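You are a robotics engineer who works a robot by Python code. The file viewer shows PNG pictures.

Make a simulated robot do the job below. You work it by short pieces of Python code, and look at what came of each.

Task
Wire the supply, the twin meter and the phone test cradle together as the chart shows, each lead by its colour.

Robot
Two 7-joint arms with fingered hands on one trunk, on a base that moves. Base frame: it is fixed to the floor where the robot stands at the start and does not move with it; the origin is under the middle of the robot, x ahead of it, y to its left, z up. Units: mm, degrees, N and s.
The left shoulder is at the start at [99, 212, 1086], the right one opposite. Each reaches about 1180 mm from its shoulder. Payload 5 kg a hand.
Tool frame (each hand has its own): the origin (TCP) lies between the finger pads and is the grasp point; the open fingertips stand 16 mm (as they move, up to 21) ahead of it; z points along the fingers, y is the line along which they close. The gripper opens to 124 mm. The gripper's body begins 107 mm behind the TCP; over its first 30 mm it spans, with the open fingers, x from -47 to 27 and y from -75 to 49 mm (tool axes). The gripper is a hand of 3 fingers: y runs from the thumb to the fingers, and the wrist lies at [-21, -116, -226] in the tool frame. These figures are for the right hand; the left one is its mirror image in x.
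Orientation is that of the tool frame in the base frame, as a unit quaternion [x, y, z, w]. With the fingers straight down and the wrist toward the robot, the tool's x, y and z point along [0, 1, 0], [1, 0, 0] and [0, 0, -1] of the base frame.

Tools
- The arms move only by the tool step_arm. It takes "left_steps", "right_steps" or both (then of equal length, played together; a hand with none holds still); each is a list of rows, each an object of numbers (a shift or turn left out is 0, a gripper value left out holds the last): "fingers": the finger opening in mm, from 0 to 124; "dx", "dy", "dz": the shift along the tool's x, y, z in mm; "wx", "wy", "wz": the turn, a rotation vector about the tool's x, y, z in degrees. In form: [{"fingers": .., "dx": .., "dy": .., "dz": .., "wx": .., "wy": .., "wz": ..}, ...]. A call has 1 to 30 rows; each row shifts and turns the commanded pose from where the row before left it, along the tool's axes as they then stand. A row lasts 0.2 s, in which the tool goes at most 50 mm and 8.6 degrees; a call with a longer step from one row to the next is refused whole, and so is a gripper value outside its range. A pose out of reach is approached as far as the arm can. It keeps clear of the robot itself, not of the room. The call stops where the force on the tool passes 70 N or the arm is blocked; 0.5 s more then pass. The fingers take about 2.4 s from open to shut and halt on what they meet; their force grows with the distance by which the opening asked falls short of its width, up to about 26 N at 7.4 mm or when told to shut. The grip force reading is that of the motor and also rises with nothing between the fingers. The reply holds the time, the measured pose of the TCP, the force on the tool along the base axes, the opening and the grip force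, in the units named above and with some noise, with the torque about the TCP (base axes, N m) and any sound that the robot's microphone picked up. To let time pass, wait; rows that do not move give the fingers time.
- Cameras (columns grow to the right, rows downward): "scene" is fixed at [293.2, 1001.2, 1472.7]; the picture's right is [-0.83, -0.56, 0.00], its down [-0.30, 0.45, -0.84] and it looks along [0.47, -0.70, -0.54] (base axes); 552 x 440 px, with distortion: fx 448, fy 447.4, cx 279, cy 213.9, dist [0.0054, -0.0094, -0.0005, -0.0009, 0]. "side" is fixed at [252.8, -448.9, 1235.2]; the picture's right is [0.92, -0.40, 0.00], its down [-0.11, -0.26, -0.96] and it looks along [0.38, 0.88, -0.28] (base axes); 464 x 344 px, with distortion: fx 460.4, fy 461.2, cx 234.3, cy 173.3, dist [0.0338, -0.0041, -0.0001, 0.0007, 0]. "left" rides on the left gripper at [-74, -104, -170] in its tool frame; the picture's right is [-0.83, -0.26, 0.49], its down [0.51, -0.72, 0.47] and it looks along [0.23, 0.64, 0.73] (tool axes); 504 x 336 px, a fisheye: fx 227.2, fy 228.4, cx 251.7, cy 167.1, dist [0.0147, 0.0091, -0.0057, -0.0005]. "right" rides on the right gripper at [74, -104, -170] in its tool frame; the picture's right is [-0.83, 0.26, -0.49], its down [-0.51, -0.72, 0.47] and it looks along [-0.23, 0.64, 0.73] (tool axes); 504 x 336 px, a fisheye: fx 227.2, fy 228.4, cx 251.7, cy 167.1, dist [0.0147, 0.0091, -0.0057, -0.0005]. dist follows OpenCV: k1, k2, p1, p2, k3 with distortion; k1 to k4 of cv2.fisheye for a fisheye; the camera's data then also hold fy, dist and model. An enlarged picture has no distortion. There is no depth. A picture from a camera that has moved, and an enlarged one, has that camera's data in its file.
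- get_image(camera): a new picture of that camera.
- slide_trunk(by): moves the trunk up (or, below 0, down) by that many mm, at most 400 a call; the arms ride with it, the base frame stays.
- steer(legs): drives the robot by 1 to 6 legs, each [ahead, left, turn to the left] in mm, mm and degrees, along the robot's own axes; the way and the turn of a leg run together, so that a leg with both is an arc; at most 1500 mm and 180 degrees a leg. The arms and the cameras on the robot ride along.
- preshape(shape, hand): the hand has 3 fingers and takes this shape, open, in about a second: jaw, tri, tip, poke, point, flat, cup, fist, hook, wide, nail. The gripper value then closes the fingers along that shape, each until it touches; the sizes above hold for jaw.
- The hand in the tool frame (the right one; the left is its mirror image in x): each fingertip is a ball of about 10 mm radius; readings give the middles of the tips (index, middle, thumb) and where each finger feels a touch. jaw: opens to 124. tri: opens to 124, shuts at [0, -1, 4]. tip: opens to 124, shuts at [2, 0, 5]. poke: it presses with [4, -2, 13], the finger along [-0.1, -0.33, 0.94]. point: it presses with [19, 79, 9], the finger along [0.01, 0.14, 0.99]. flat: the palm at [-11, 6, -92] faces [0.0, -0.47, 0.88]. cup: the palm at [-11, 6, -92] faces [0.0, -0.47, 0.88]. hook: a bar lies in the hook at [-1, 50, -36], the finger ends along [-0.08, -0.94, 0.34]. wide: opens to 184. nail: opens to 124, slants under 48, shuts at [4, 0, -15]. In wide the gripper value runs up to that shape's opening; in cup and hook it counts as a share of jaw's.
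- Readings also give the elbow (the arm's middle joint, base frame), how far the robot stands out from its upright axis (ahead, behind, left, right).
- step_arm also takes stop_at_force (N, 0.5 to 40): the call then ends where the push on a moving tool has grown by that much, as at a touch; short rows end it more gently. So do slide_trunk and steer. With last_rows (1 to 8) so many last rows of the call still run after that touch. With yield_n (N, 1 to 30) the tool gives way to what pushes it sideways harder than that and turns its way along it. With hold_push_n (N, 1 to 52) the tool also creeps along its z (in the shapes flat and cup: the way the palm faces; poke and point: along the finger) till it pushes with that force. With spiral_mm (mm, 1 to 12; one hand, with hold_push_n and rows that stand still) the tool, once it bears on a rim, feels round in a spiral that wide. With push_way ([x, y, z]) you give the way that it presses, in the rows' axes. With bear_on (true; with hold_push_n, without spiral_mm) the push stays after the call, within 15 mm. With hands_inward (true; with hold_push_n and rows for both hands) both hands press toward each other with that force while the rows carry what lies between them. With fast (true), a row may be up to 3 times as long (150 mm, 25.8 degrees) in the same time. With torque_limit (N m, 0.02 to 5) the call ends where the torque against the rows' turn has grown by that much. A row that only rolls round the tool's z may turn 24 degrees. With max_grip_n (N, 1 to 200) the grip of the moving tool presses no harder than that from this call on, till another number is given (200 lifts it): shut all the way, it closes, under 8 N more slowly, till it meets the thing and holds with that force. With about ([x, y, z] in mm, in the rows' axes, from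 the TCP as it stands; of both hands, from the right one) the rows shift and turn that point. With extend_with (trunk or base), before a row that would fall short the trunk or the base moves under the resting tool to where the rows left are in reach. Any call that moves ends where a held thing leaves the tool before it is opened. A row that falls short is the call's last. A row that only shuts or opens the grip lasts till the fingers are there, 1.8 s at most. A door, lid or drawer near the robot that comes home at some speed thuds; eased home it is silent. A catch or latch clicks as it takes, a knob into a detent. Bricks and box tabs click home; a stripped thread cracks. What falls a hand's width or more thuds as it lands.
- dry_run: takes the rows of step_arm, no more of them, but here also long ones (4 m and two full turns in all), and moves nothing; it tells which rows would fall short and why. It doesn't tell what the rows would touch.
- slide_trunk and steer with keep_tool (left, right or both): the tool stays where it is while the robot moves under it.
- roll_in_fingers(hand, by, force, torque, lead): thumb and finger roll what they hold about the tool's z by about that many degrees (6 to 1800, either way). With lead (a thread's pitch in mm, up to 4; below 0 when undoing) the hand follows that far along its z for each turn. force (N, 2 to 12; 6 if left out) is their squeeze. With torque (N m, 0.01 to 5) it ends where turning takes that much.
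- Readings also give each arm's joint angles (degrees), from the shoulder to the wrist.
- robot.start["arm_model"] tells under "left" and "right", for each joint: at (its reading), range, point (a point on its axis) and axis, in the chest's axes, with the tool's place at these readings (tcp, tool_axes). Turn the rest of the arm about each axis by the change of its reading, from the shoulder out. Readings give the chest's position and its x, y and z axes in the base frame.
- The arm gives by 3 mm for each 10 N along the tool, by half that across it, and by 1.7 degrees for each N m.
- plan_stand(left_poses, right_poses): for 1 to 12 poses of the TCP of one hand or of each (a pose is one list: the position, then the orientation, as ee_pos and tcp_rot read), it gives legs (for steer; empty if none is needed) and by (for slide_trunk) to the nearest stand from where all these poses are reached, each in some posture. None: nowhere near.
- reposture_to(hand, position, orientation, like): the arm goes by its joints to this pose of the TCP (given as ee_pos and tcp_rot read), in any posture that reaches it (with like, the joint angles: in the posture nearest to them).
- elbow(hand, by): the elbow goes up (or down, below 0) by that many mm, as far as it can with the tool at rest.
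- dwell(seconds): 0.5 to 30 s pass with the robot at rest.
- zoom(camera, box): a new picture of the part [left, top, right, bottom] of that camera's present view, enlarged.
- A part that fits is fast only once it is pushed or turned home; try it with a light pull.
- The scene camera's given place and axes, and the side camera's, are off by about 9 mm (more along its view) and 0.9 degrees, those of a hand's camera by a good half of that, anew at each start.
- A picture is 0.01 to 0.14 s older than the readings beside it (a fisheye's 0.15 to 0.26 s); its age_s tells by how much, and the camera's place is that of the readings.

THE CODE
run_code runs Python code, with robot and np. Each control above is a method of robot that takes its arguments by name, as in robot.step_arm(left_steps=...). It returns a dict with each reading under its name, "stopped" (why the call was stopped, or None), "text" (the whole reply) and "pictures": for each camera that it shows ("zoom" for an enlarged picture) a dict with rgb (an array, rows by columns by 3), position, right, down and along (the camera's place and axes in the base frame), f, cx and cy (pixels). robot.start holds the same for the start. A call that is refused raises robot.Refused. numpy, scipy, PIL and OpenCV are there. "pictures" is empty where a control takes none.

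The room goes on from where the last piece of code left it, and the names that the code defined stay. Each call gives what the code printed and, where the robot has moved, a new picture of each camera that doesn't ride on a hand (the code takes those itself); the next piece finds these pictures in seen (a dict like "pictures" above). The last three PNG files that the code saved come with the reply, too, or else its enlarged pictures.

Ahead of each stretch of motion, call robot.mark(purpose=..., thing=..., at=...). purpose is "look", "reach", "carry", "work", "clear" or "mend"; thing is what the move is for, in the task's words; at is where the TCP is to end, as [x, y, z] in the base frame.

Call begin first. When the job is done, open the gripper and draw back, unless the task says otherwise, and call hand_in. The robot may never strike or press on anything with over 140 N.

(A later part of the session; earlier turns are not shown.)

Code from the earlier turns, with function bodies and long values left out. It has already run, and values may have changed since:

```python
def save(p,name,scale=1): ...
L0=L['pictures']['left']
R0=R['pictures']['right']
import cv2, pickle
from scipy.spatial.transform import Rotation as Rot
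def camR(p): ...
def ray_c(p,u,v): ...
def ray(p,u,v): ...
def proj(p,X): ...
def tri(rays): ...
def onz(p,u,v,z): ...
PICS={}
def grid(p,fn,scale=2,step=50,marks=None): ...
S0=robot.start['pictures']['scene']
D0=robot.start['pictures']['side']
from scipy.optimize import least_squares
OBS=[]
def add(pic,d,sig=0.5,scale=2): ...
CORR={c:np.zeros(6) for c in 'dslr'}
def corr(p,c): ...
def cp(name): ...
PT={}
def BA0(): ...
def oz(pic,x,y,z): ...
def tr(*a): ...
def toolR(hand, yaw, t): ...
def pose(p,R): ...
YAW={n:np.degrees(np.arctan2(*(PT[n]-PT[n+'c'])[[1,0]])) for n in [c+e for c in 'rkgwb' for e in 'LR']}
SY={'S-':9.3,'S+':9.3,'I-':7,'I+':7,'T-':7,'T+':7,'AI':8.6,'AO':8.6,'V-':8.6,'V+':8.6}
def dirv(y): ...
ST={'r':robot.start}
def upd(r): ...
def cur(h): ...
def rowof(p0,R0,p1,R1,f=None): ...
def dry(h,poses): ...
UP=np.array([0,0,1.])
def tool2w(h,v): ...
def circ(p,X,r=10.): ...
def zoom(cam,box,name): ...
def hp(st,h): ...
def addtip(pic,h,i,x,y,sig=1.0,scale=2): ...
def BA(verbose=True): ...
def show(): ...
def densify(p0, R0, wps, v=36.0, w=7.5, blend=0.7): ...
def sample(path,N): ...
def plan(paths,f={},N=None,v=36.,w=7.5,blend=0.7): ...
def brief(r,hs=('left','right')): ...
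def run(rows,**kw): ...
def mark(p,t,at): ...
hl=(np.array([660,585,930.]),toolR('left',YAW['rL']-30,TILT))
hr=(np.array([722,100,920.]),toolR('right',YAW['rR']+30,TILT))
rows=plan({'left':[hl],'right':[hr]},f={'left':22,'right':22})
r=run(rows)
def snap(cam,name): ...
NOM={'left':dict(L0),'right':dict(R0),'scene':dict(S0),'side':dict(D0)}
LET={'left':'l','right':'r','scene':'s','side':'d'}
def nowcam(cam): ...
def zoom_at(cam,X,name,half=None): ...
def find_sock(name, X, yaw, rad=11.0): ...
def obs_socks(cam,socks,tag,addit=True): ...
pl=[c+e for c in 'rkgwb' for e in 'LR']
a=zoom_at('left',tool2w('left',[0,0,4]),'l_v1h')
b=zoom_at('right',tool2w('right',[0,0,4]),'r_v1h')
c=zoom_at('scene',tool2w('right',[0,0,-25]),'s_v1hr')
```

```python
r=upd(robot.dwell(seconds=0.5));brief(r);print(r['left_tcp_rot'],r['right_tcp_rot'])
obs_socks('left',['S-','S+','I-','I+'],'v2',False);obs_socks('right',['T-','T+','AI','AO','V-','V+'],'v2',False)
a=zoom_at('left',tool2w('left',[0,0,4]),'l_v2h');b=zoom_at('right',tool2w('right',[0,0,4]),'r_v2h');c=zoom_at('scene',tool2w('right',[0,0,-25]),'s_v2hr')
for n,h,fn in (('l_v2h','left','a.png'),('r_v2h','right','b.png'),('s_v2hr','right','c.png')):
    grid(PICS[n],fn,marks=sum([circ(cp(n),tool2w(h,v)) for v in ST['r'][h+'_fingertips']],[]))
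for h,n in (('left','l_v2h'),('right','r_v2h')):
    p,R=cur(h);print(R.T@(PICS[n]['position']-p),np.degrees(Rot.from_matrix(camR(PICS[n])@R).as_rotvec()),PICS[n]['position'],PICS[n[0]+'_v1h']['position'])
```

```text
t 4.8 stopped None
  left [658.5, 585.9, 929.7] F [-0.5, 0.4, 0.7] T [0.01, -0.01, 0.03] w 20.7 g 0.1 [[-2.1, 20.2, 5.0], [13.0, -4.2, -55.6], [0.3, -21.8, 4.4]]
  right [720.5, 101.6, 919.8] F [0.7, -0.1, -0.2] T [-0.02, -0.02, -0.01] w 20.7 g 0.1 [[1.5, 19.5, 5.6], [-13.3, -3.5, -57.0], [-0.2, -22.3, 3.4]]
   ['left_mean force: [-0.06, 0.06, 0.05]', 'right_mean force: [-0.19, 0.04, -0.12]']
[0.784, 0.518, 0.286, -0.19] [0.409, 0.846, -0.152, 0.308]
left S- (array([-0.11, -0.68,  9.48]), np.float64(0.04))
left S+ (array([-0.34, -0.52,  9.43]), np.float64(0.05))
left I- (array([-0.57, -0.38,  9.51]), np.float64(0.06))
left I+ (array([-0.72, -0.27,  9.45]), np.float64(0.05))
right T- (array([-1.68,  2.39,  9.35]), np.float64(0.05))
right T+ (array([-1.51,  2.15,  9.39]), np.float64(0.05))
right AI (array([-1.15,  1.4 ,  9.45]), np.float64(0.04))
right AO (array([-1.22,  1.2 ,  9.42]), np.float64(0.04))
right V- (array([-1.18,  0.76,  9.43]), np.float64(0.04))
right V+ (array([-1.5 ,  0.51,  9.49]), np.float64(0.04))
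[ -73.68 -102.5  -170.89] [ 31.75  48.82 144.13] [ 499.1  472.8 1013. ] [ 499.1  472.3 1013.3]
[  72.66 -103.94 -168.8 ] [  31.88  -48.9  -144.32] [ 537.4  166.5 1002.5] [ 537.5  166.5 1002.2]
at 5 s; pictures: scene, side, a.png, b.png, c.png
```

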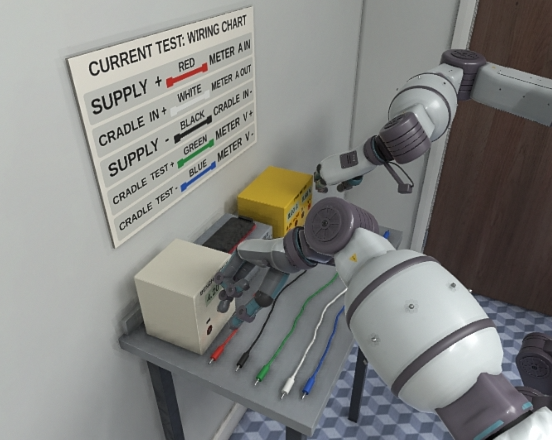

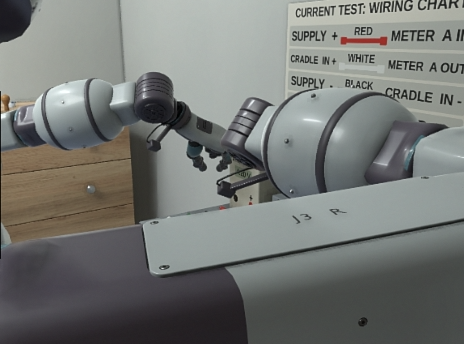

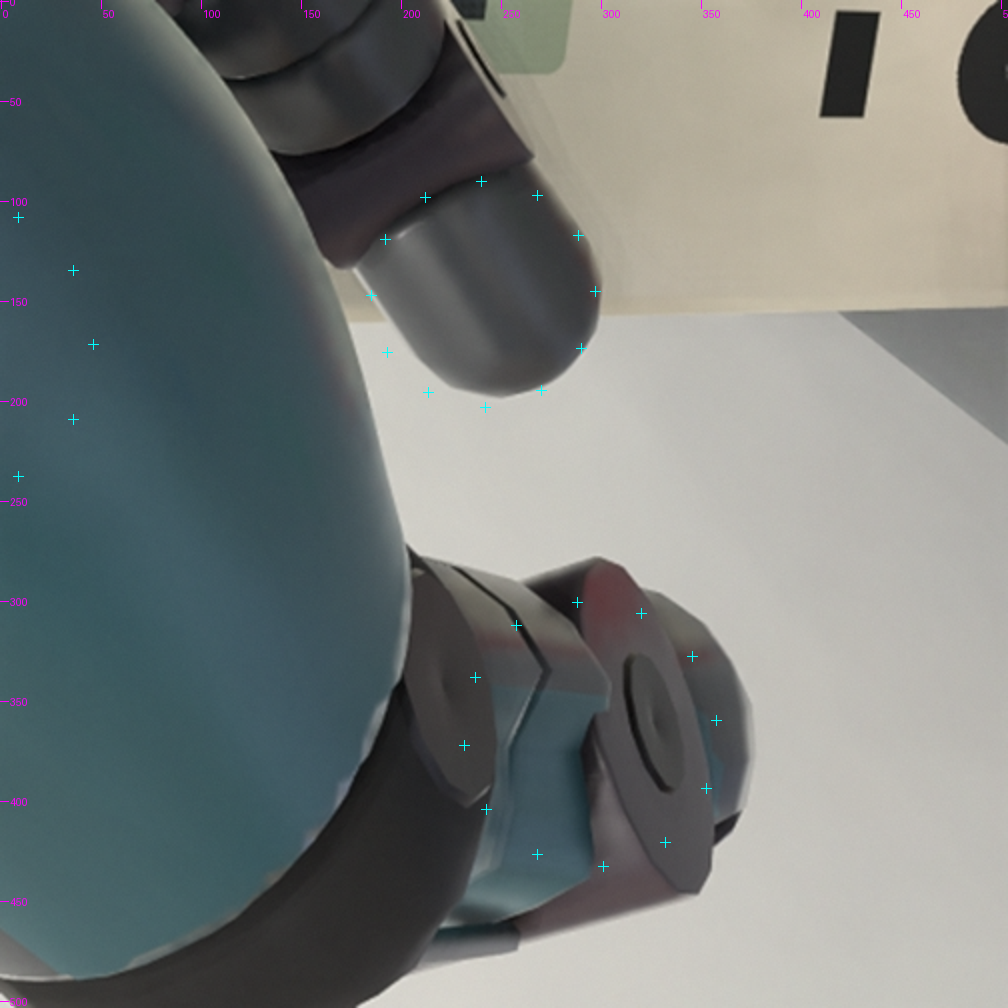

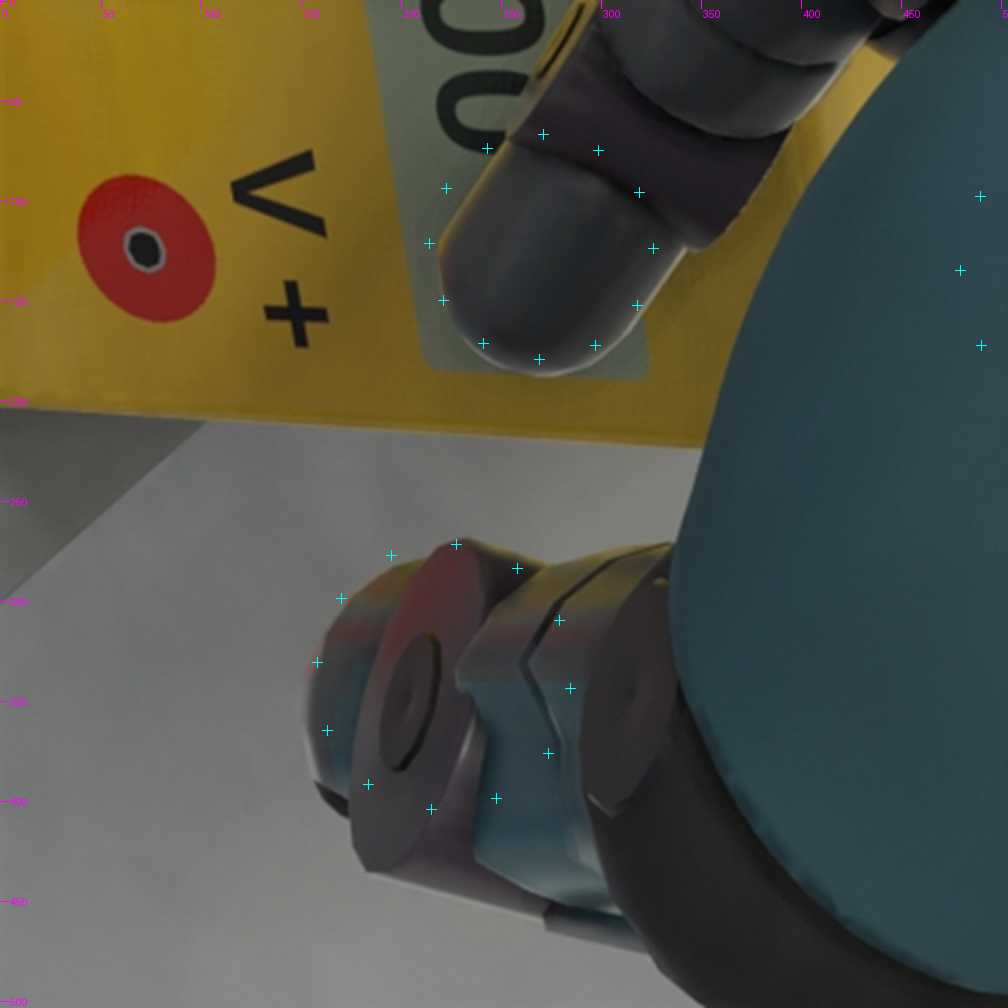

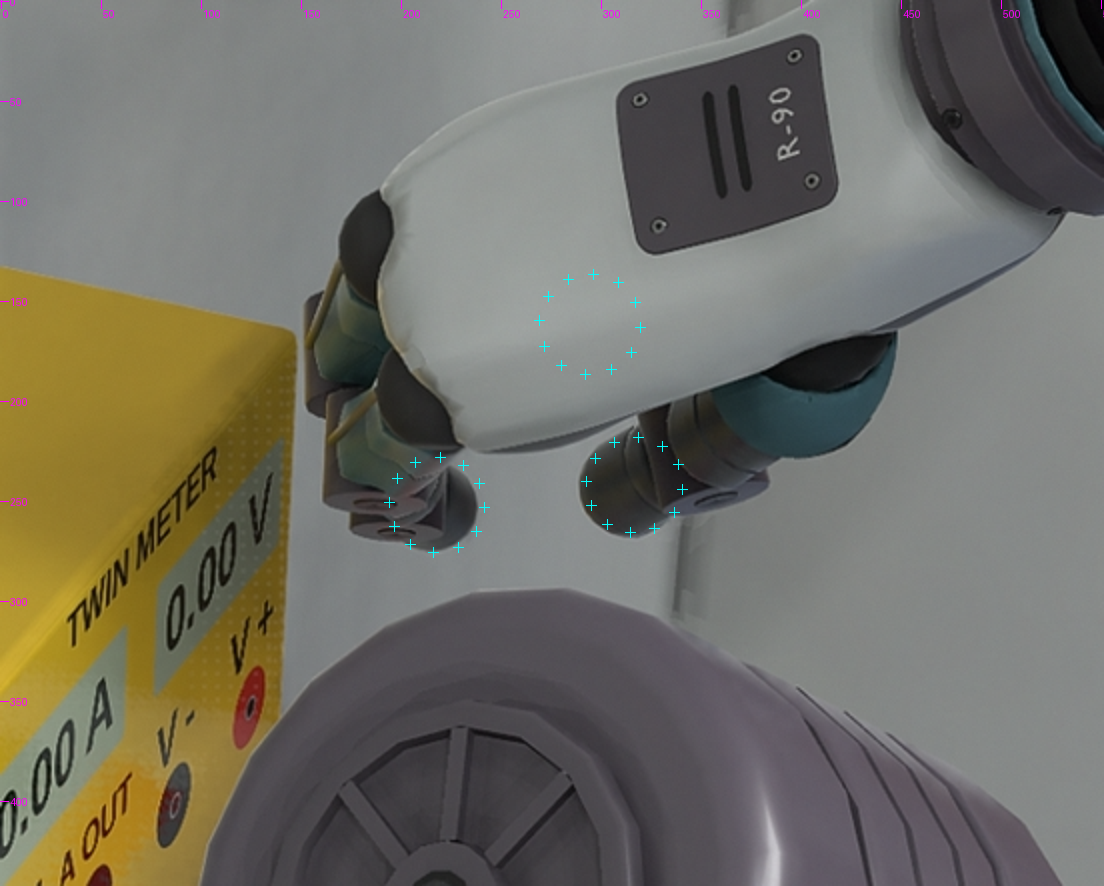

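```python
OBS[:]=[o for o in OBS if '_v1' not in o[0]]
obs_socks('left',['S-','S+','I-','I+'],'v2');obs_socks('right',['T-','T+','AI','AO','V-','V+'],'v2')
addtip('l_v2h','left',0,497,293,.7);addtip('r_v2h','right',0,543,268,.7)
addtip('s_v2hr','right',2,630,486,1);addtip('s_v2hr','right',0,430,507,1)
BA();show()
a=zoom('left',[305,160,395,260],'l_v2p');b=zoom('right',[105,175,205,280],'r_v2p')
grid(a,'a.png',marks=[proj(cp('l_v2p'),PT[n+k]) for n in pl if n[1]=='L' for k in ('','c')]);grid(b,'b.png',marks=[proj(cp('r_v2p'),PT[n+k]) for n in pl if n[1]=='R' for k in ('','c')])
c=zoom_at('side',tool2w('left',[0,0,-45]),'d_v2h');grid(c,'c.png',marks=sum([circ(cp('d_v2h'),tool2w('left',v)) for v in ST['r']['left_fingertips']],[]))
```

```text
left S- (array([-0.11, -0.68,  9.48]), np.float64(0.04))
left S+ (array([-0.34, -0.52,  9.42]), np.float64(0.05))
left I- (array([-0.57, -0.36,  9.52]), np.float64(0.05))
left I+ (array([-0.72, -0.28,  9.45]), np.float64(0.05))
right T- (array([-1.68,  2.4 ,  9.36]), np.float64(0.05))
right T+ (array([-1.51,  2.15,  9.39]), np.float64(0.05))
right AI (array([-1.14,  1.4 ,  9.45]), np.float64(0.04))
right AO (array([-1.23,  1.2 ,  9.42]), np.float64(0.04))
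right V- (array([-1.19,  0.76,  9.43]), np.float64(0.04))
right V+ (array([-1.5 ,  0.51,  9.49]), np.float64(0.04))
rms 0.5069702833321346
d_h ('left', 2) [-0.89 -1.07]
d_h ('left', 0) [0.55 0.47]
d_h ('left', 1) [-0.57 -0.42]
s_h ('left', 2) [1.83 0.1 ]
s_h ('left', 1) [ 0.69 -0.24]
s_h ('left', 0) [-2.43 -0.44]
s_h2 ('right', 0) [-0.55  0.25]
s_h2 ('right', 1) [-1.16 -1.4 ]
l_h ('left', 0) [0.36 0.37]
l_h ('left', 1) [0.08 0.31]
l_h ('left', 2) [-1.95 -2.49]
r_h ('right', 0) [-0.49  1.03]
r_h ('right', 1) [-0.71  0.74]
r_h ('right', 2) [-0.82 -2.16]
s_v1h ('left', 0) [ 0.21 -0.42]
s_v1h ('left', 1) [-0.07  0.75]
s_v1h ('left', 2) [-0.45 -0.07]
l_v2h ('left', 0) [-0.36  0.04]
r_v2h ('right', 0) [ 0.44 -0.33]
s_v2hr ('right', 2) [ 0.59 -0.01]
s_v2hr ('right', 0) [ 1.04 -0.29]
sd [0.51 0.35 0.49]
{'d': array([ 0.92, -5.97, -5.96, -0.09,  0.68, -0.01]), 's': array([  9.16, -11.16,   3.82,  -0.48,   0.1 ,  -0.06]), 'l': array([-4.14,  2.18, -4.84,  0.45,  0.18, -0.04]), 'r': array([ 0.33, -0.99, -5.23,  0.23, -0.77, -0.15])}
{('l', 0.0): array([-0.07, -0.06,  0.16,  0.03, -0.  ,  0.02]), ('l', 4.8): array([-0.05,  0.12, -0.22, -0.01,  0.01, -0.02]), ('r', 0.0): array([-0.09,  0.68, -0.15, -0.11, -0.05, -0.05]), ('r', 4.8): array([ 0.1 , -0.71,  0.09,  0.12,  0.01,  0.04])}
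S- [720.97 575.65 839.83]
S+ [732.09 508.71 839.9 ]
I- [763.33 431.02 839.8 ]
I+ [768.8  387.26 839.76]
T- [774.16 343.73 839.9 ]
T+ [779.63 300.12 839.87]
AI [767.13 228.64 839.97]
AO [773.85 185.1  839.86]
V- [780.48 141.67 839.85]
V+ [787.15  98.18 839.84]
rL [691.19 616.14 805.71] [697.03 566.86 806.16] 49.6 96.8
rR [759.33  70.43 805.67] [752.43 118.86 806.53] 48.9 -81.9
kL [641.19 601.71 805.8 ] [648.61 552.51 806.22] 49.7 98.6
kR [727.64  58.29 805.89] [719.12 107.09 807.  ] 49.6 -80.1
gL [595.9  605.12 805.89] [600.28 555.68 806.45] 49.6 95.1
gR [648.37  57.48 805.97] [642.89 106.31 806.63] 49.1 -83.6
wL [542.81 602.32 805.9 ] [549.12 553.05 806.87] 49.7 97.3
wR [618.34  57.53 806.1 ] [611.29 106.79 807.19] 49.8 -81.9
bL [513.64 582.36 805.85] [519.51 532.75 806.42] 50.0 96.8
bR [582.04  36.39 805.98] [575.3   85.65 806.89] 49.7 -82.2
S- S+ 67.85440729119837 9.434517801904349
I- T+ 131.91467669830143 7.096154906462047
AI V+ 131.98449420818537 8.721067708428365
at 5 s; pictures: a.png, b.png, c.png
```

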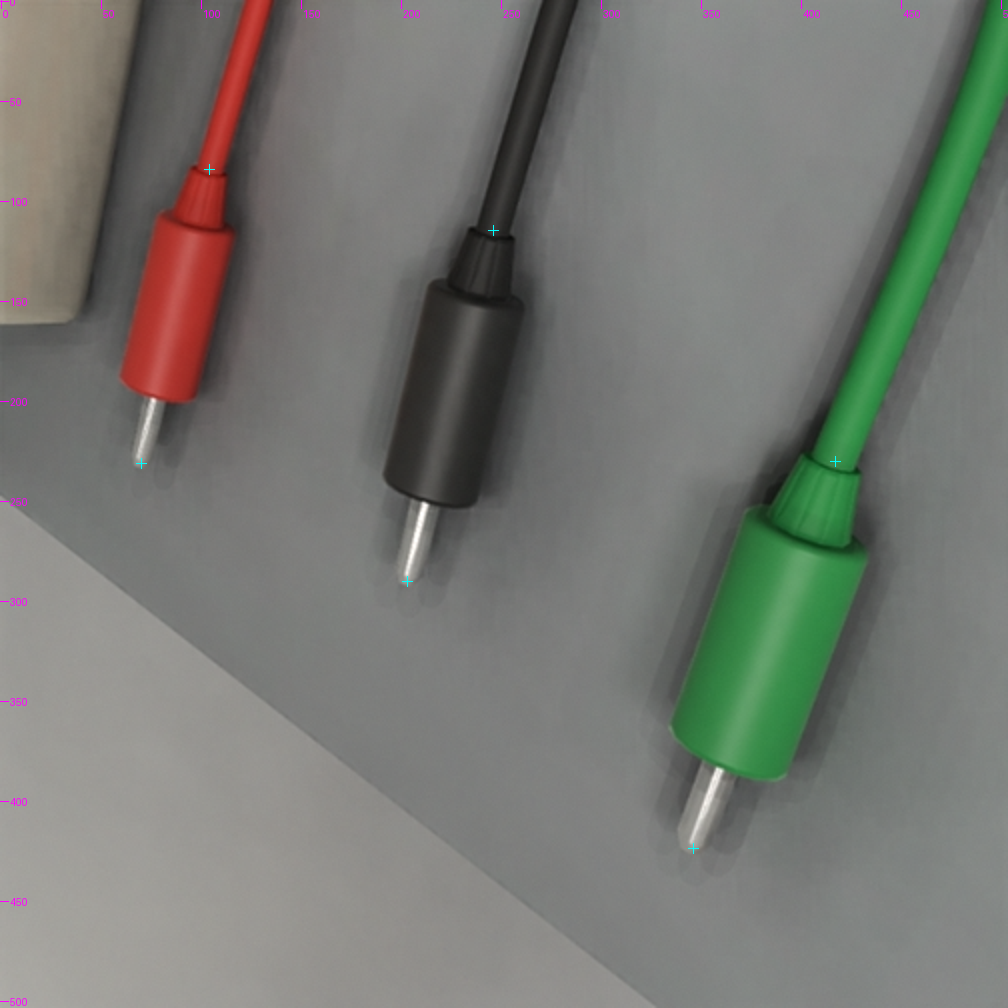

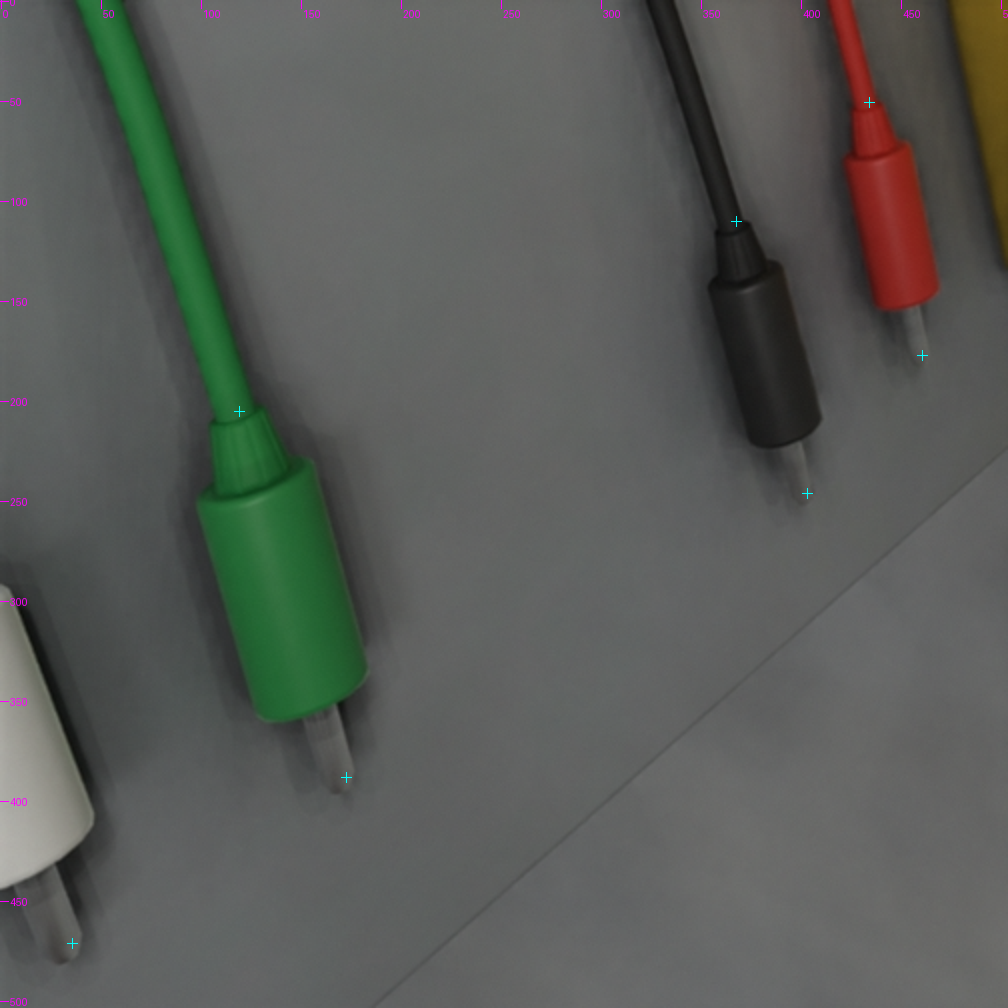

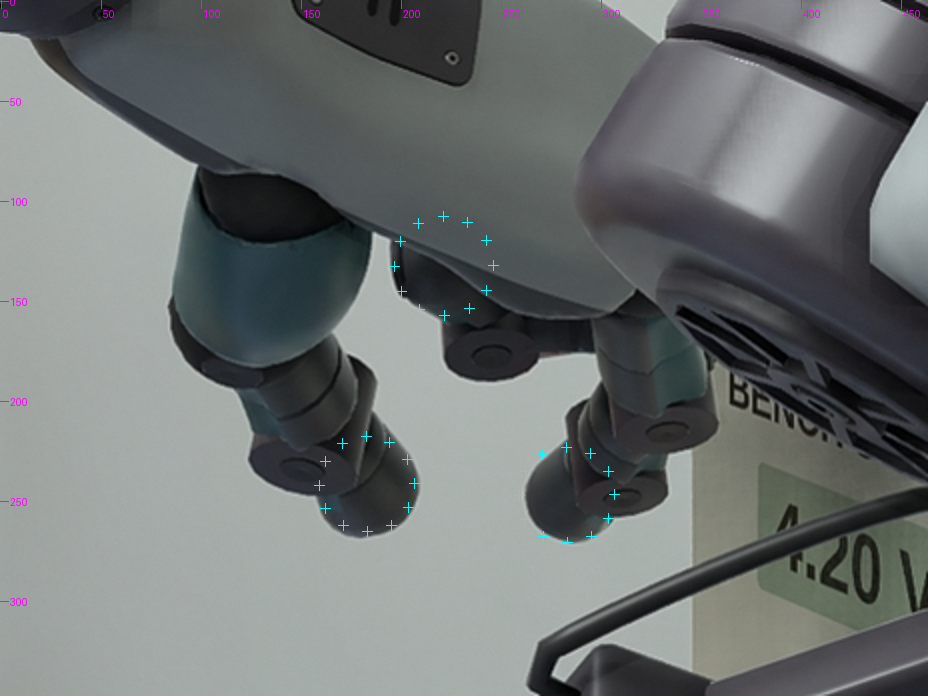

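```python
def on_toolx(pic,h,x,y,xt):
    p,R=hp(PICS[pic]['st'],h);o,d=ray(cp(pic),x/2-.5,y/2-.5);o=R.T@(o-p);d=R.T@d
    return o+d*(xt-o[0])/d[0]
print('idx DIP',on_toolx('d_v2h','left',621,497,-12.5),'PIP',on_toolx('d_v2h','left',668,432,-16),'th IP',on_toolx('d_v2h','left',301,467,-11.5),'th MP',on_toolx('d_v2h','left',232,376,-12))
print('mid PIP',on_toolx('s_v1h','left',328,175,24),'idx DIP',on_toolx('s_v1h','left',386,387,7),'th IP',on_toolx('s_v1h','left',595,578,11.5),'mid DIP',on_toolx('s_v1h','left',471,316,23))
print('R idx DIP',on_toolx('s_v2hr','right',397,531,12.5),'PIP',on_toolx('s_v2hr','right',375,502,16))
for n,x,y in (('MCP idx',572,245),('back',300,25)): print(n,on_toolx('d_h1','left',x,y,-10))
print('supply',tr(('s_so',420,127),('l_so1',238,345),('r_so1',229,691))[0],tr(('s_pl1',88,234),('l_so1',95,883))[0])
print('cradle',tr(('d_cr',668,345),('r_so2',196,178),('l_so2',58,637))[0])
print('meter',tr(('d_cr',690,182),('r_so2',260,175),('l_so2',140,535))[0],tr(('r_so2',910,708),('l_so2',523,484))[0])
print('table',tr(('r_pr',625,992),('l_pr',818,624))[0])
```

```text
idx DIP [-12.5   31.56  -9.75] PIP [-16.    41.09 -38.47] th IP [-11.5  -34.04 -19.4 ] th MP [-12.   -46.17 -52.49]
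mid PIP [ 24.    42.63 -35.86] idx DIP [  7.    26.93 -14.05] th IP [ 11.5  -30.89 -22.86] mid DIP [ 23.     4.22 -38.53]
R idx DIP [ 12.5   30.85 -10.91] PIP [ 16.    39.6  -39.27]
MCP idx [-10.    40.16 -99.67]
back [ -10.    -35.83 -159.33]
supply [740.08 479.46 947.79] [717.49 605.02 802.34]
cradle [784.67 279.06 880.37]
meter [766.87 251.37 923.29] [791.91  77.25 803.05]
table [551.86  11.31 796.94]
at 5 s; pictures: none, as the robot has not moved
```

```python
TZ=800.0
def hand_spheres(h,w):
    k=w-20
    S={'ib':(1.8,w/2+9.7,5,10),'nail':(1.8,w/2+16,9,5),'dip':(2.5,29.5+k*.343,-11.5,11.5),'pip':(5,40+k*.146,-38.5,12.5),'mcp':(10,40,-99,13),'mpip':(-13.5,41.5,-36,12.5),'mmcp':(-15,40,-99,13),'palm':(-24,28,-102,14),'mdip':(-13.5,4,-38,11.5),
       'tb':(0,-w/2-11.3,4,11),'tip':(0,-32.5-k*.34,-21,13),'tmp':(0,-46-k*.15,-52,16),'body':(-20,-30,-135,30),'cam':(74,-104,-170,28),'wrist':(-21,-116,-226,60)}
    m=1 if h=='right' else -1
    return {n:(np.array([v[0]*m,v[1],v[2]]),v[3]) for n,v in S.items()}
SY.update({'S-':9.43,'S+':9.43,'I-':7.1,'I+':7.1,'T-':7.1,'T+':7.1,'AI':8.72,'AO':8.72,'V-':8.72,'V+':8.72})
BOX={'supply':('S-','S+',65,950),'cradle':('I-','T+',90,882),'meter':('AI','V+',90,925)}
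def box_d(X,b):
    a,c,hw,top=BOX[b];M=(PT[a]+PT[c])/2;n=dirv(SY[a]);u=np.cross(UP,n)
    q=np.array([max(-(X-M)@n,(X-M)@n-120),abs((X-M)@u)-hw,X[2]-top])
    return np.linalg.norm(np.maximum(q,0))+min(q.max(),0)
def seg_d(X,a,b):
    t=np.clip((X-a)@(b-a)/((b-a)@(b-a)),0,1);return np.linalg.norm(X-a-t*(b-a))
PLUG={n:(PT[n].copy(),dirv(YAW[n])) for n in pl}   # pin tip, direction
def plug_d(X,n):
    T,a=PLUG[n];s=(T-X)@a;rho=np.linalg.norm(X-(T-a*s));out=[]
    for s0,s1,r_ in ((0,13.5,2),(13.5,41,6),(41,45.5,3.8),(45.5,50,3)):
        q=np.array([max(s0-s,s-s1),rho-r_]);out.append(np.linalg.norm(np.maximum(q,0))+min(q.max(),0))
    return min(out)
def clear(h,p,R,w,lim=8):
    out=[]
    for n,(c,r_) in hand_spheres(h,w).items():
        X=p+R@c
        for b in BOX: out.append((box_d(X,b)-r_,n,b))
        for q in PLUG: out.append((plug_d(X,q)-r_,n,q))
        out.append((X[2]-r_-TZ,n,'table'))
    return [(round(float(d),1),a,b) for d,a,b in sorted(out) if d<lim]
def by_index(h,X,R,w): return X-R@hand_spheres(h,w)['ib'][0]
n_=dirv(9.43);u_=np.cross(UP,n_);F_=PLUG['rL'][0]-PLUG['rL'][1]*13.5
def sup(nd,ax,z): 
    X=PT['S-']-n_*nd+u_*((F_-PT['S-'])@u_+ax);X[2]=z;return X
for psi,w in ((52,36),(50,44),(45,50),(40,56)):
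    R_=toolR('left',99.43-psi,40);print(psi,w,clear('left',by_index('left',sup(13.3,-43,811.5),R_,w),R_,w))
print('end of rake')
for psi,w,nd,ax in ((45,30,34,-36),(50,24,32,-35),(50,44,32,-35)):
    R_=toolR('left',99.43-psi,40);print(psi,w,clear('left',by_index('left',sup(nd,ax,811.5),R_,w),R_,w))
```

```text
52 36 [(1.5, 'ib', 'table'), (2.0, 'ib', 'rL'), (2.4, 'nail', 'supply'), (2.4, 'tb', 'table'), (3.3, 'ib', 'supply'), (3.4, 'nail', 'table'), (3.8, 'mpip', 'supply'), (6.1, 'dip', 'supply')]
50 44 [(1.5, 'ib', 'table'), (2.0, 'ib', 'rL'), (2.3, 'nail', 'supply'), (2.4, 'tb', 'table'), (3.3, 'ib', 'supply'), (3.4, 'nail', 'table'), (5.7, 'mpip', 'supply'), (6.5, 'dip', 'supply')]
45 50 [(0.8, 'tb', 'kL'), (1.5, 'ib', 'table'), (2.0, 'ib', 'rL'), (2.0, 'nail', 'supply'), (2.4, 'tb', 'table'), (3.3, 'ib', 'supply'), (3.4, 'nail', 'table'), (6.1, 'dip', 'supply'), (6.3, 'mpip', 'supply')]
40 56 [(-4.9, 'tb', 'kL'), (1.5, 'ib', 'table'), (1.8, 'nail', 'supply'), (2.0, 'ib', 'rL'), (2.4, 'tb', 'table'), (3.3, 'ib', 'supply'), (3.4, 'nail', 'table'), (5.8, 'dip', 'supply'), (7.3, 'mpip', 'supply')]
end of rake
45 30 [(-3.9, 'tb', 'kL'), (-2.6, 'nail', 'rL'), (-2.4, 'ib', 'rL'), (1.5, 'ib', 'table'), (2.4, 'tb', 'table'), (3.4, 'nail', 'table')]
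50 24 [(-3.9, 'ib', 'rL'), (-3.2, 'nail', 'rL'), (0.9, 'tb', 'kL'), (1.5, 'ib', 'table'), (2.4, 'tb', 'table'), (3.4, 'nail', 'table')]
50 44 [(-3.9, 'ib', 'rL'), (-3.2, 'nail', 'rL'), (-1.3, 'tb', 'kL'), (1.5, 'ib', 'table'), (2.4, 'tb', 'table'), (3.4, 'nail', 'table')]
at 5 s; pictures: none, as the robot has not moved
```

```python
def go(paths,f={},settle=2,N=None,v=36.,w=7.5,blend=0.7,check=True,**kw):
    rows=plan(paths,f,N,v,w,blend)
    for k in rows: rows[k]+= [{'dx':0.0} for _ in range(settle)]
    if check and len(next(iter(rows.values())))<=30:
        t=robot.dry_run(**rows)['text']
        if not t.startswith('every row'): print('DRY:',t);return None
    return run(rows,**kw)
def tipw(h): return [tool2w(h,v) for v in ST['r'][h+'_fingertips']]
Rk=toolR('left',99.43-52,40);pk=by_index('left',sup(13.3,-43,811.5),Rk,32)
p1=pk+UP*22-n_*3
mark('reach','red lead, left plug',pk)
r=go({'left':[(p1+UP*35-n_*10,Rk),(p1,Rk,20)]},f={'left':32})
print(p1,cur('left')[0]-p1,np.degrees(Rot.from_matrix(cur('left')[1]@Rk.T).as_rotvec()))
def plugmarks(name,ns): return [proj(cp(name),PLUG[n][0]-PLUG[n][1]*s) for n in ns for s in (0,13.5,41,50)]
def tipmarks(name,h): return sum([circ(cp(name),X) for X in tipw(h)[::2]],[])
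a=zoom_at('left',tool2w('left',[0,0,15]),'l_t',60);grid(a,'a.png',marks=plugmarks('l_t',['rL','kL'])+tipmarks('l_t','left'))
b=zoom_at('scene',tool2w('left',[0,0,0]),'s_t');grid(b,'b.png',marks=plugmarks('s_t',['rL','kL'])+tipmarks('s_t','left'))
print(clear('left',*cur('left'),31,12))
```

```text
t 6.6 stopped None
  left [686.9, 578.7, 838.4] F [0.4, 0.3, 0.3] T [0.01, -0.01, 0.04] w 28.7 g 0.2 [[-1.5, 25.3, 5.2], [13.0, -4.2, -55.6], [-0.1, -27.2, 4.5]]
   ['left_mean force: [0.18, 0.28, 0.1]', 'right_mean force: [-0.1, 0.05, -0.27]', "left joints allow a turn about the tool's z of: [220.0, -280.0]"]
[686.63 577.51 838.49] [ 0.27  1.19 -0.09] [ 0.1  -0.03 -0.12]
[(5.3, 'mpip', 'supply'), (5.3, 'nail', 'supply'), (6.2, 'ib', 'supply'), (8.5, 'dip', 'supply')]
at 7 s; pictures: scene, side, a.png, b.png
```

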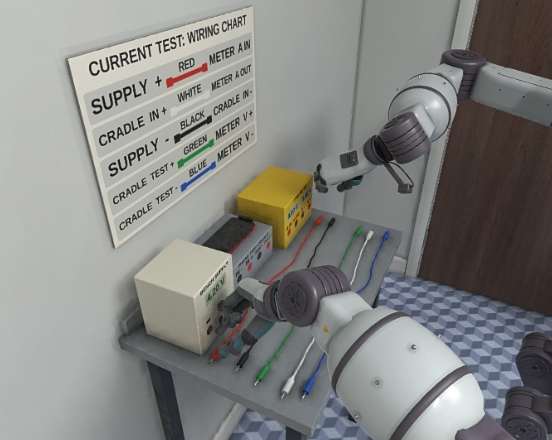

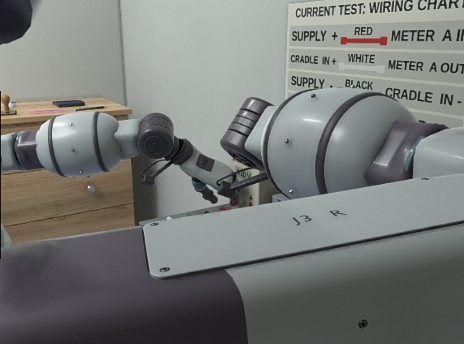

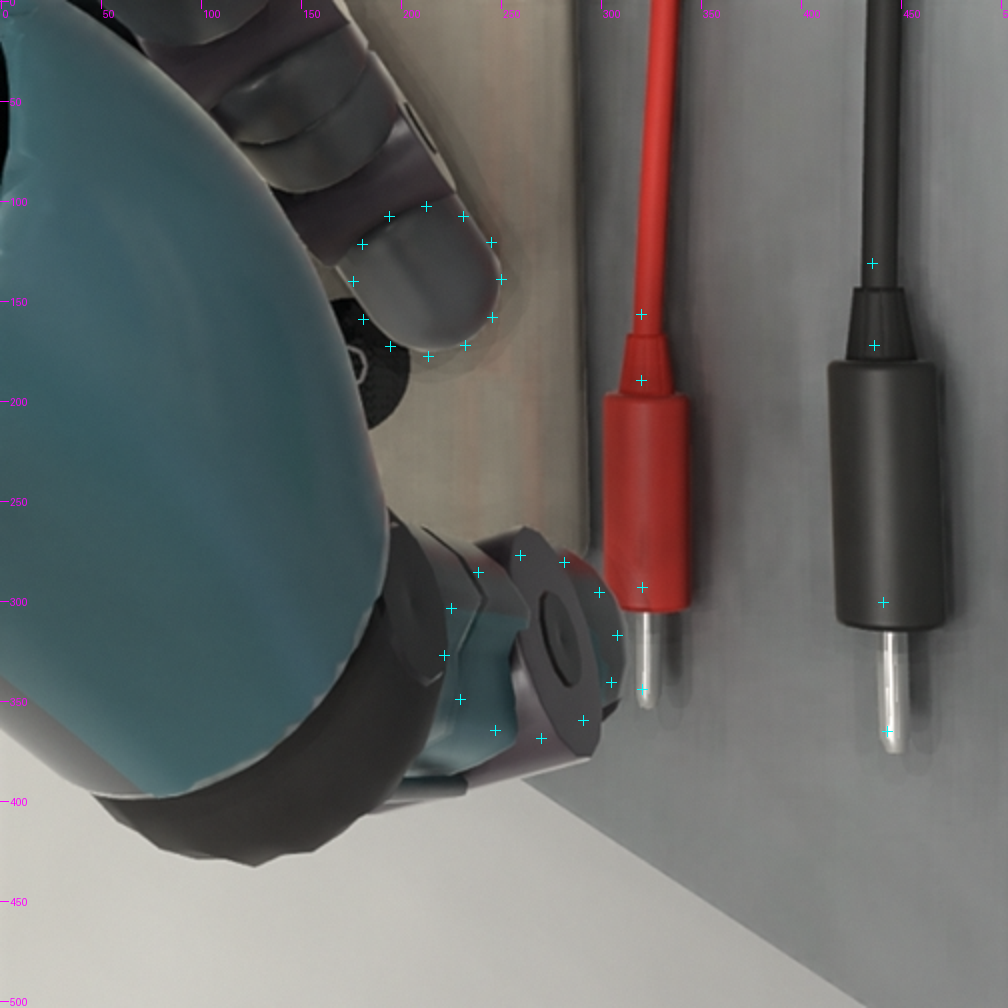

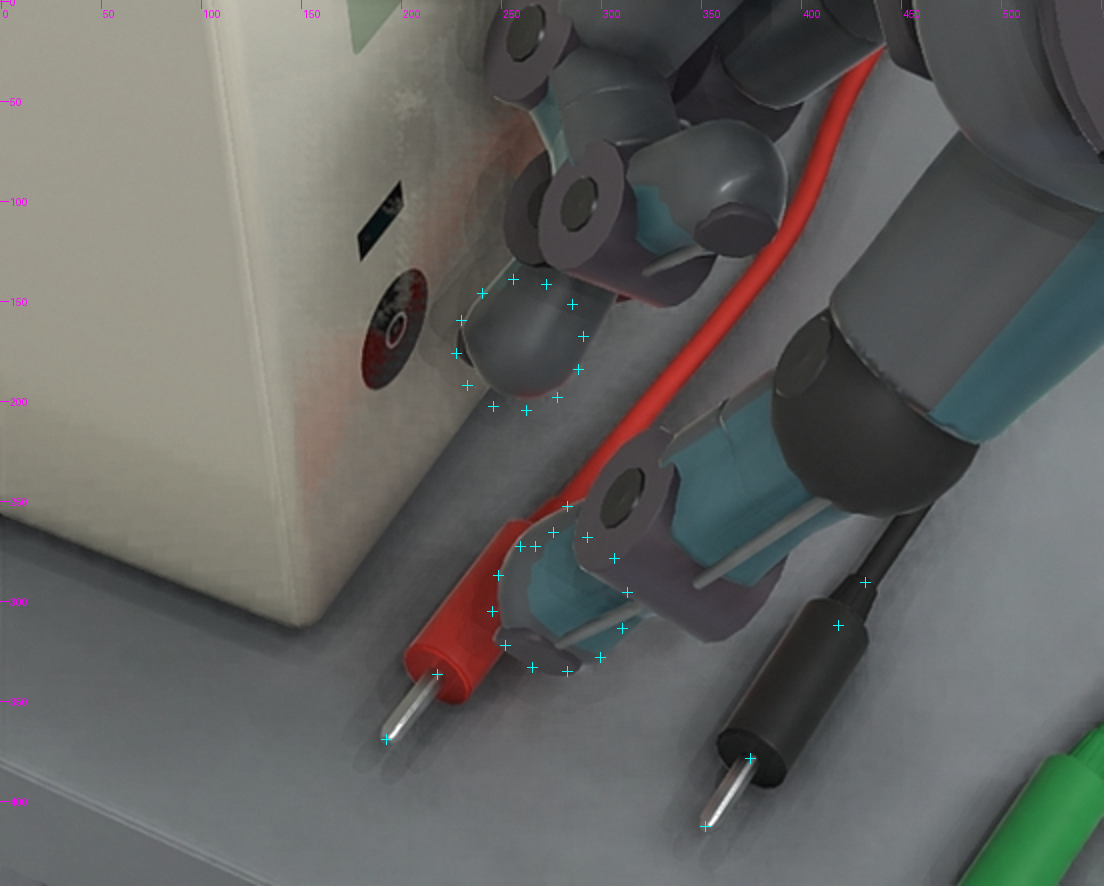

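```python
off=np.array([0,2.3,0])
w0=31.5
pa=by_index('left',sup(13.5,-43,811.5),Rk,w0)+off
pb=by_index('left',sup(17,-35.5,811.5),Rk,w0)+off
pc=by_index('left',sup(31,-35,811.5),Rk,w0)+off
mark('reach','red lead, left plug',pc)
r=go({'left':[(pa+UP*10,Rk,8),(pa,Rk,5),(pb,Rk,5),(pc,Rk,5)]},blend=0.4,stop_at_force=5)
print(cur('left')[0]-pc)
a=zoom_at('left',tool2w('left',[0,0,10]),'l_t',60);grid(a,'a.png',marks=plugmarks('l_t',['rL','kL'])+tipmarks('l_t','left'))
b=zoom_at('scene',tool2w('left',[0,0,0]),'s_t');grid(b,'b.png',marks=plugmarks('s_t',['rL','kL'])+tipmarks('s_t','left'))
```

```text
t 9.1 stopped None
  left [671.8, 583.1, 816.2] F [-0.1, -0.1, -0.1] T [0.04, -0.01, 0.02] w 29.3 g 0.0 [[-1.5, 25.3, 5.2], [13.0, -4.2, -55.6], [-0.1, -27.2, 4.5]]
   ['left_mean force: [-0.04, -0.34, 0.26]', 'left_touch: [[-5.9, 24.9, 13.3], -, -]', 'right_mean force: [-0.18, 0.47, -0.28]', "left joints allow a turn about the tool's z of: [220.0, -290.0]"]
[ 0.8  -2.03 -0.29]
at 9 s; pictures: scene, side, a.png, b.png
```

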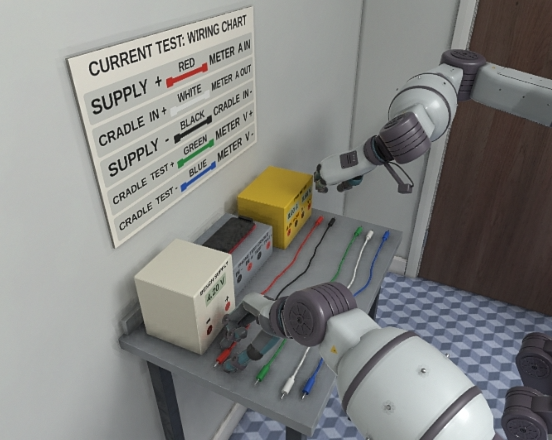

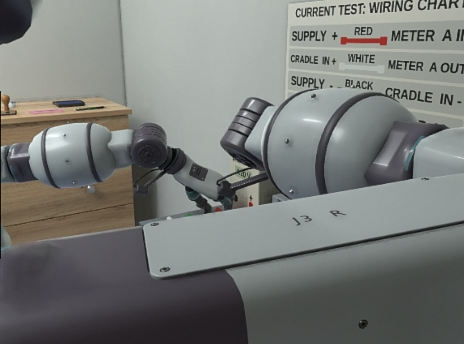

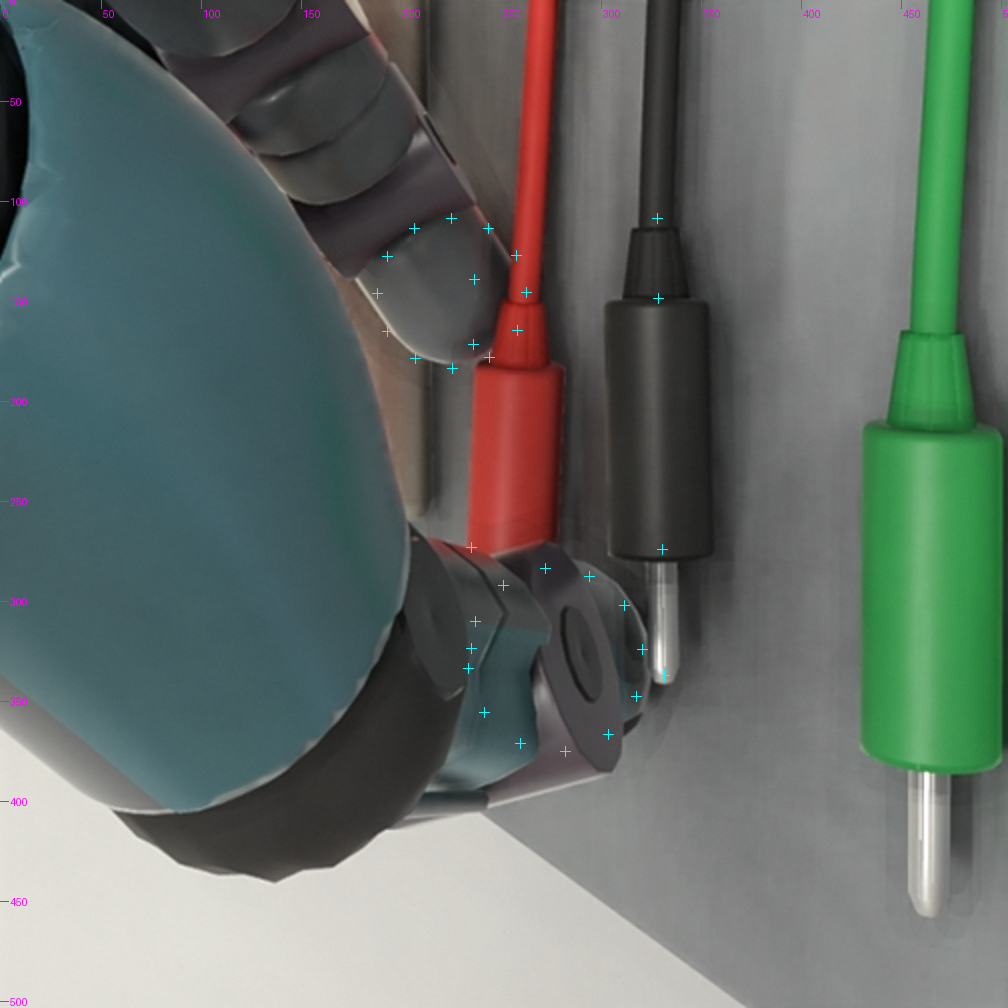

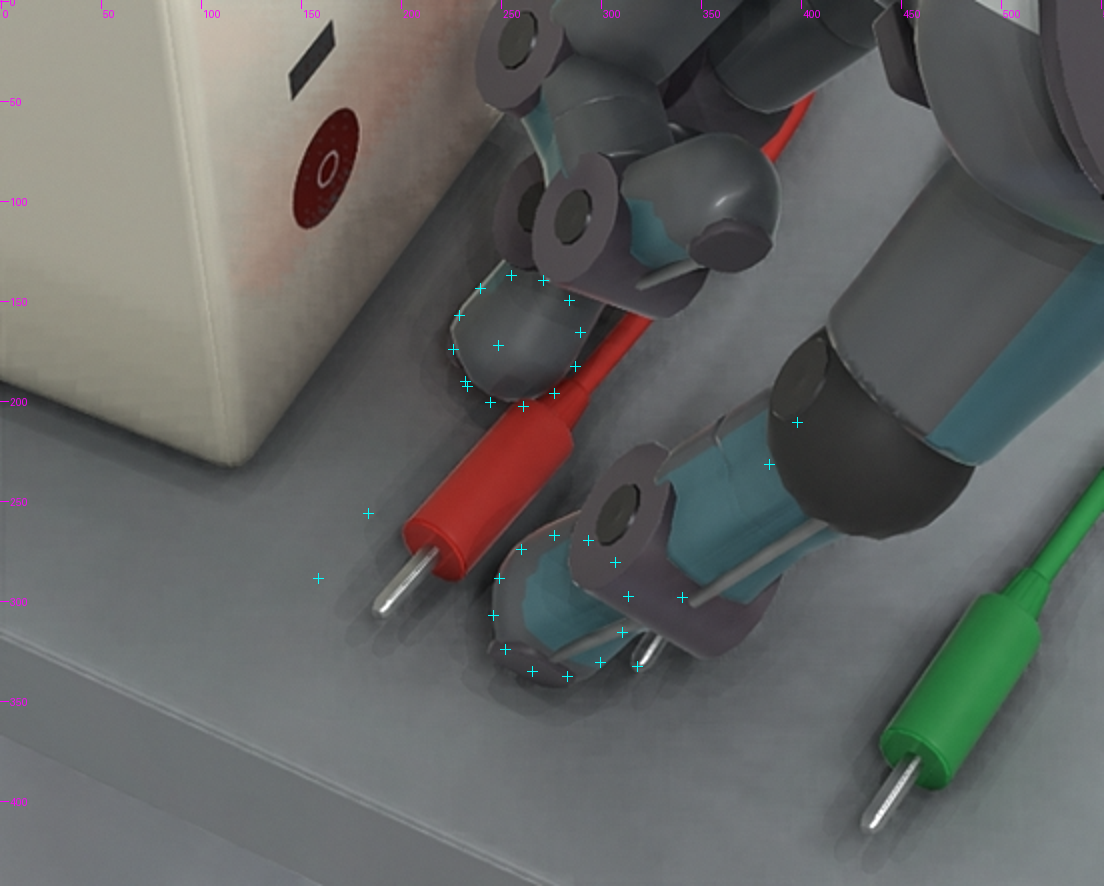

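```python
def oz(pic,x,y,z=806.): return onz(cp(pic),x/2-.5,y/2-.5,z)
def supc(X): return np.array([-(X-PT['S-'])@n_,(X-F_)@u_,X[2]])
T=oz('s_t',379,612);Cc=oz('s_t',584,386);print(supc(T),supc(Cc),np.linalg.norm(T-Cc))
for x,y in ((522,302),(519,367),(514,540)): print(supc(oz('l_t',x,y)))
print('black',supc(oz('l_t',664,683)),supc(oz('l_t',655,229)),supc(PT['kL']),supc(PT['kLc']),'green',supc(oz('l_t',929,914)),supc(PT['gL']))
print([supc(X) for X in tipw('left')])
a=(T-Cc)/np.linalg.norm(T-Cc);print(np.degrees(np.arctan2(a[1],a[0])))
PLUG['rL']=(T,a)
PIN={'left':np.array([-0.9,-0.8,4.5]),'right':np.array([0.9,-0.8,4.5])}
for psi in (8,12,16,20):
  for t in (35,40,45):
    R_=toolR('left',99.43-psi,t);print(psi,t,[(d,a) for d,a,b in clear('left',sup(50,-15,811.5)-R_@PIN['left'],R_,16,6) if b=='supply'])
```

```text
[ 34.43  15.12 806.  ] [ 41.49 -34.86 806.  ] 50.47451773474154
[ 40.63 -33.28 806.  ]
[ 39.48 -24.9  806.  ]
[ 37.29  -2.66 806.  ]
black [ 74.62   8.18 806.  ] [ 74.94 -41.36 806.  ] [ 74.43   7.43 805.8 ] [ 75.17 -42.31 806.22] green [118.35  19.03 806.  ] [118.55  18.23 805.89]
[array([ 30.01, -34.55, 811.23]), array([ 70.25, -28.54, 867.11]), array([ 61.76,   7.27, 812.72])]
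91.38644247089398
8 35 [(-2.8, 'mpip'), (1.6, 'pip'), (3.0, 'mmcp'), (5.9, 'mcp')]
8 40 [(-2.3, 'mpip'), (2.0, 'pip'), (4.2, 'mmcp')]
8 45 [(-1.8, 'mpip'), (2.3, 'pip'), (5.2, 'mmcp')]
12 35 [(-1.5, 'mpip'), (4.0, 'pip')]
12 40 [(-0.8, 'mpip'), (4.6, 'pip')]
12 45 [(-0.0, 'mpip'), (5.1, 'pip')]
16 35 [(-0.0, 'mpip')]
16 40 [(1.0, 'mpip')]
16 45 [(1.9, 'mpip')]
20 35 [(1.7, 'mpip')]
20 40 [(2.9, 'mpip')]
20 45 [(4.1, 'mpip')]
at 9 s; pictures: none, as the robot has not moved
```

```python
Ra=toolR('left',99.43-38,40);Rb=toolR('left',99.43-24,40)
pa=by_index('left',sup(34.5,-34,811.5),Ra,22);pb=by_index('left',sup(40.5,-32.5,811.5),Rb,17)
for p_,R_,w_ in ((pa,Ra,22),(pb,Rb,17)): print([x for x in clear('left',p_,R_,w_,8) if x[2]!='table'])
mark('reach','red lead, left plug',pb)
r=go({'left':[(pa,Ra),(pb,Rb)]},f={'left':{0:27,1:23,2:19,3:16}},w=5,v=6,blend=0.5,stop_at_force=6)
print(cur('left')[0]-pb)
def look(h,ns,cams=('scene',),at=(0,0,10)):
    X=tool2w(h,at);fn=iter(['a.png','b.png','c.png'])
    for cam in (h,)+tuple(cams):
        n=LET[cam]+'_t';p=zoom_at(cam,X,n,50 if cam==h else None);grid(p,next(fn),marks=plugmarks(n,ns)+tipmarks(n,h))
look('left',[])
```

```text
[(-6.8, 'tb', 'kL'), (-4.3, 'ib', 'rL'), (5.8, 'nail', 'rL')]
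[(-9.4, 'tb', 'kL'), (-7.5, 'ib', 'rL'), (-0.6, 'nail', 'rL')]
t 11.0 stopped stopped in row 8 (left hand): the held thing left the tool; the commanded pose is now the measured one
  left [664.5, 572.5, 817.5] F [-0.7, 0.2, 0.0] T [-0.01, -0.01, -0.03] w 14.4 g 0.0 [[-1.6, 18.3, 6.1], [13.8, -3.6, -56.9], [0.0, -20.3, 3.9]]
   ["left joints allow a turn about the tool's z of: [220.0, -260.0]", 'stopped in row 8 (left hand): the held thing left the tool; the commanded pose is now the measured one']
[1.37 1.83 1.01]
at 11 s; pictures: scene, side, a.png, b.png
```

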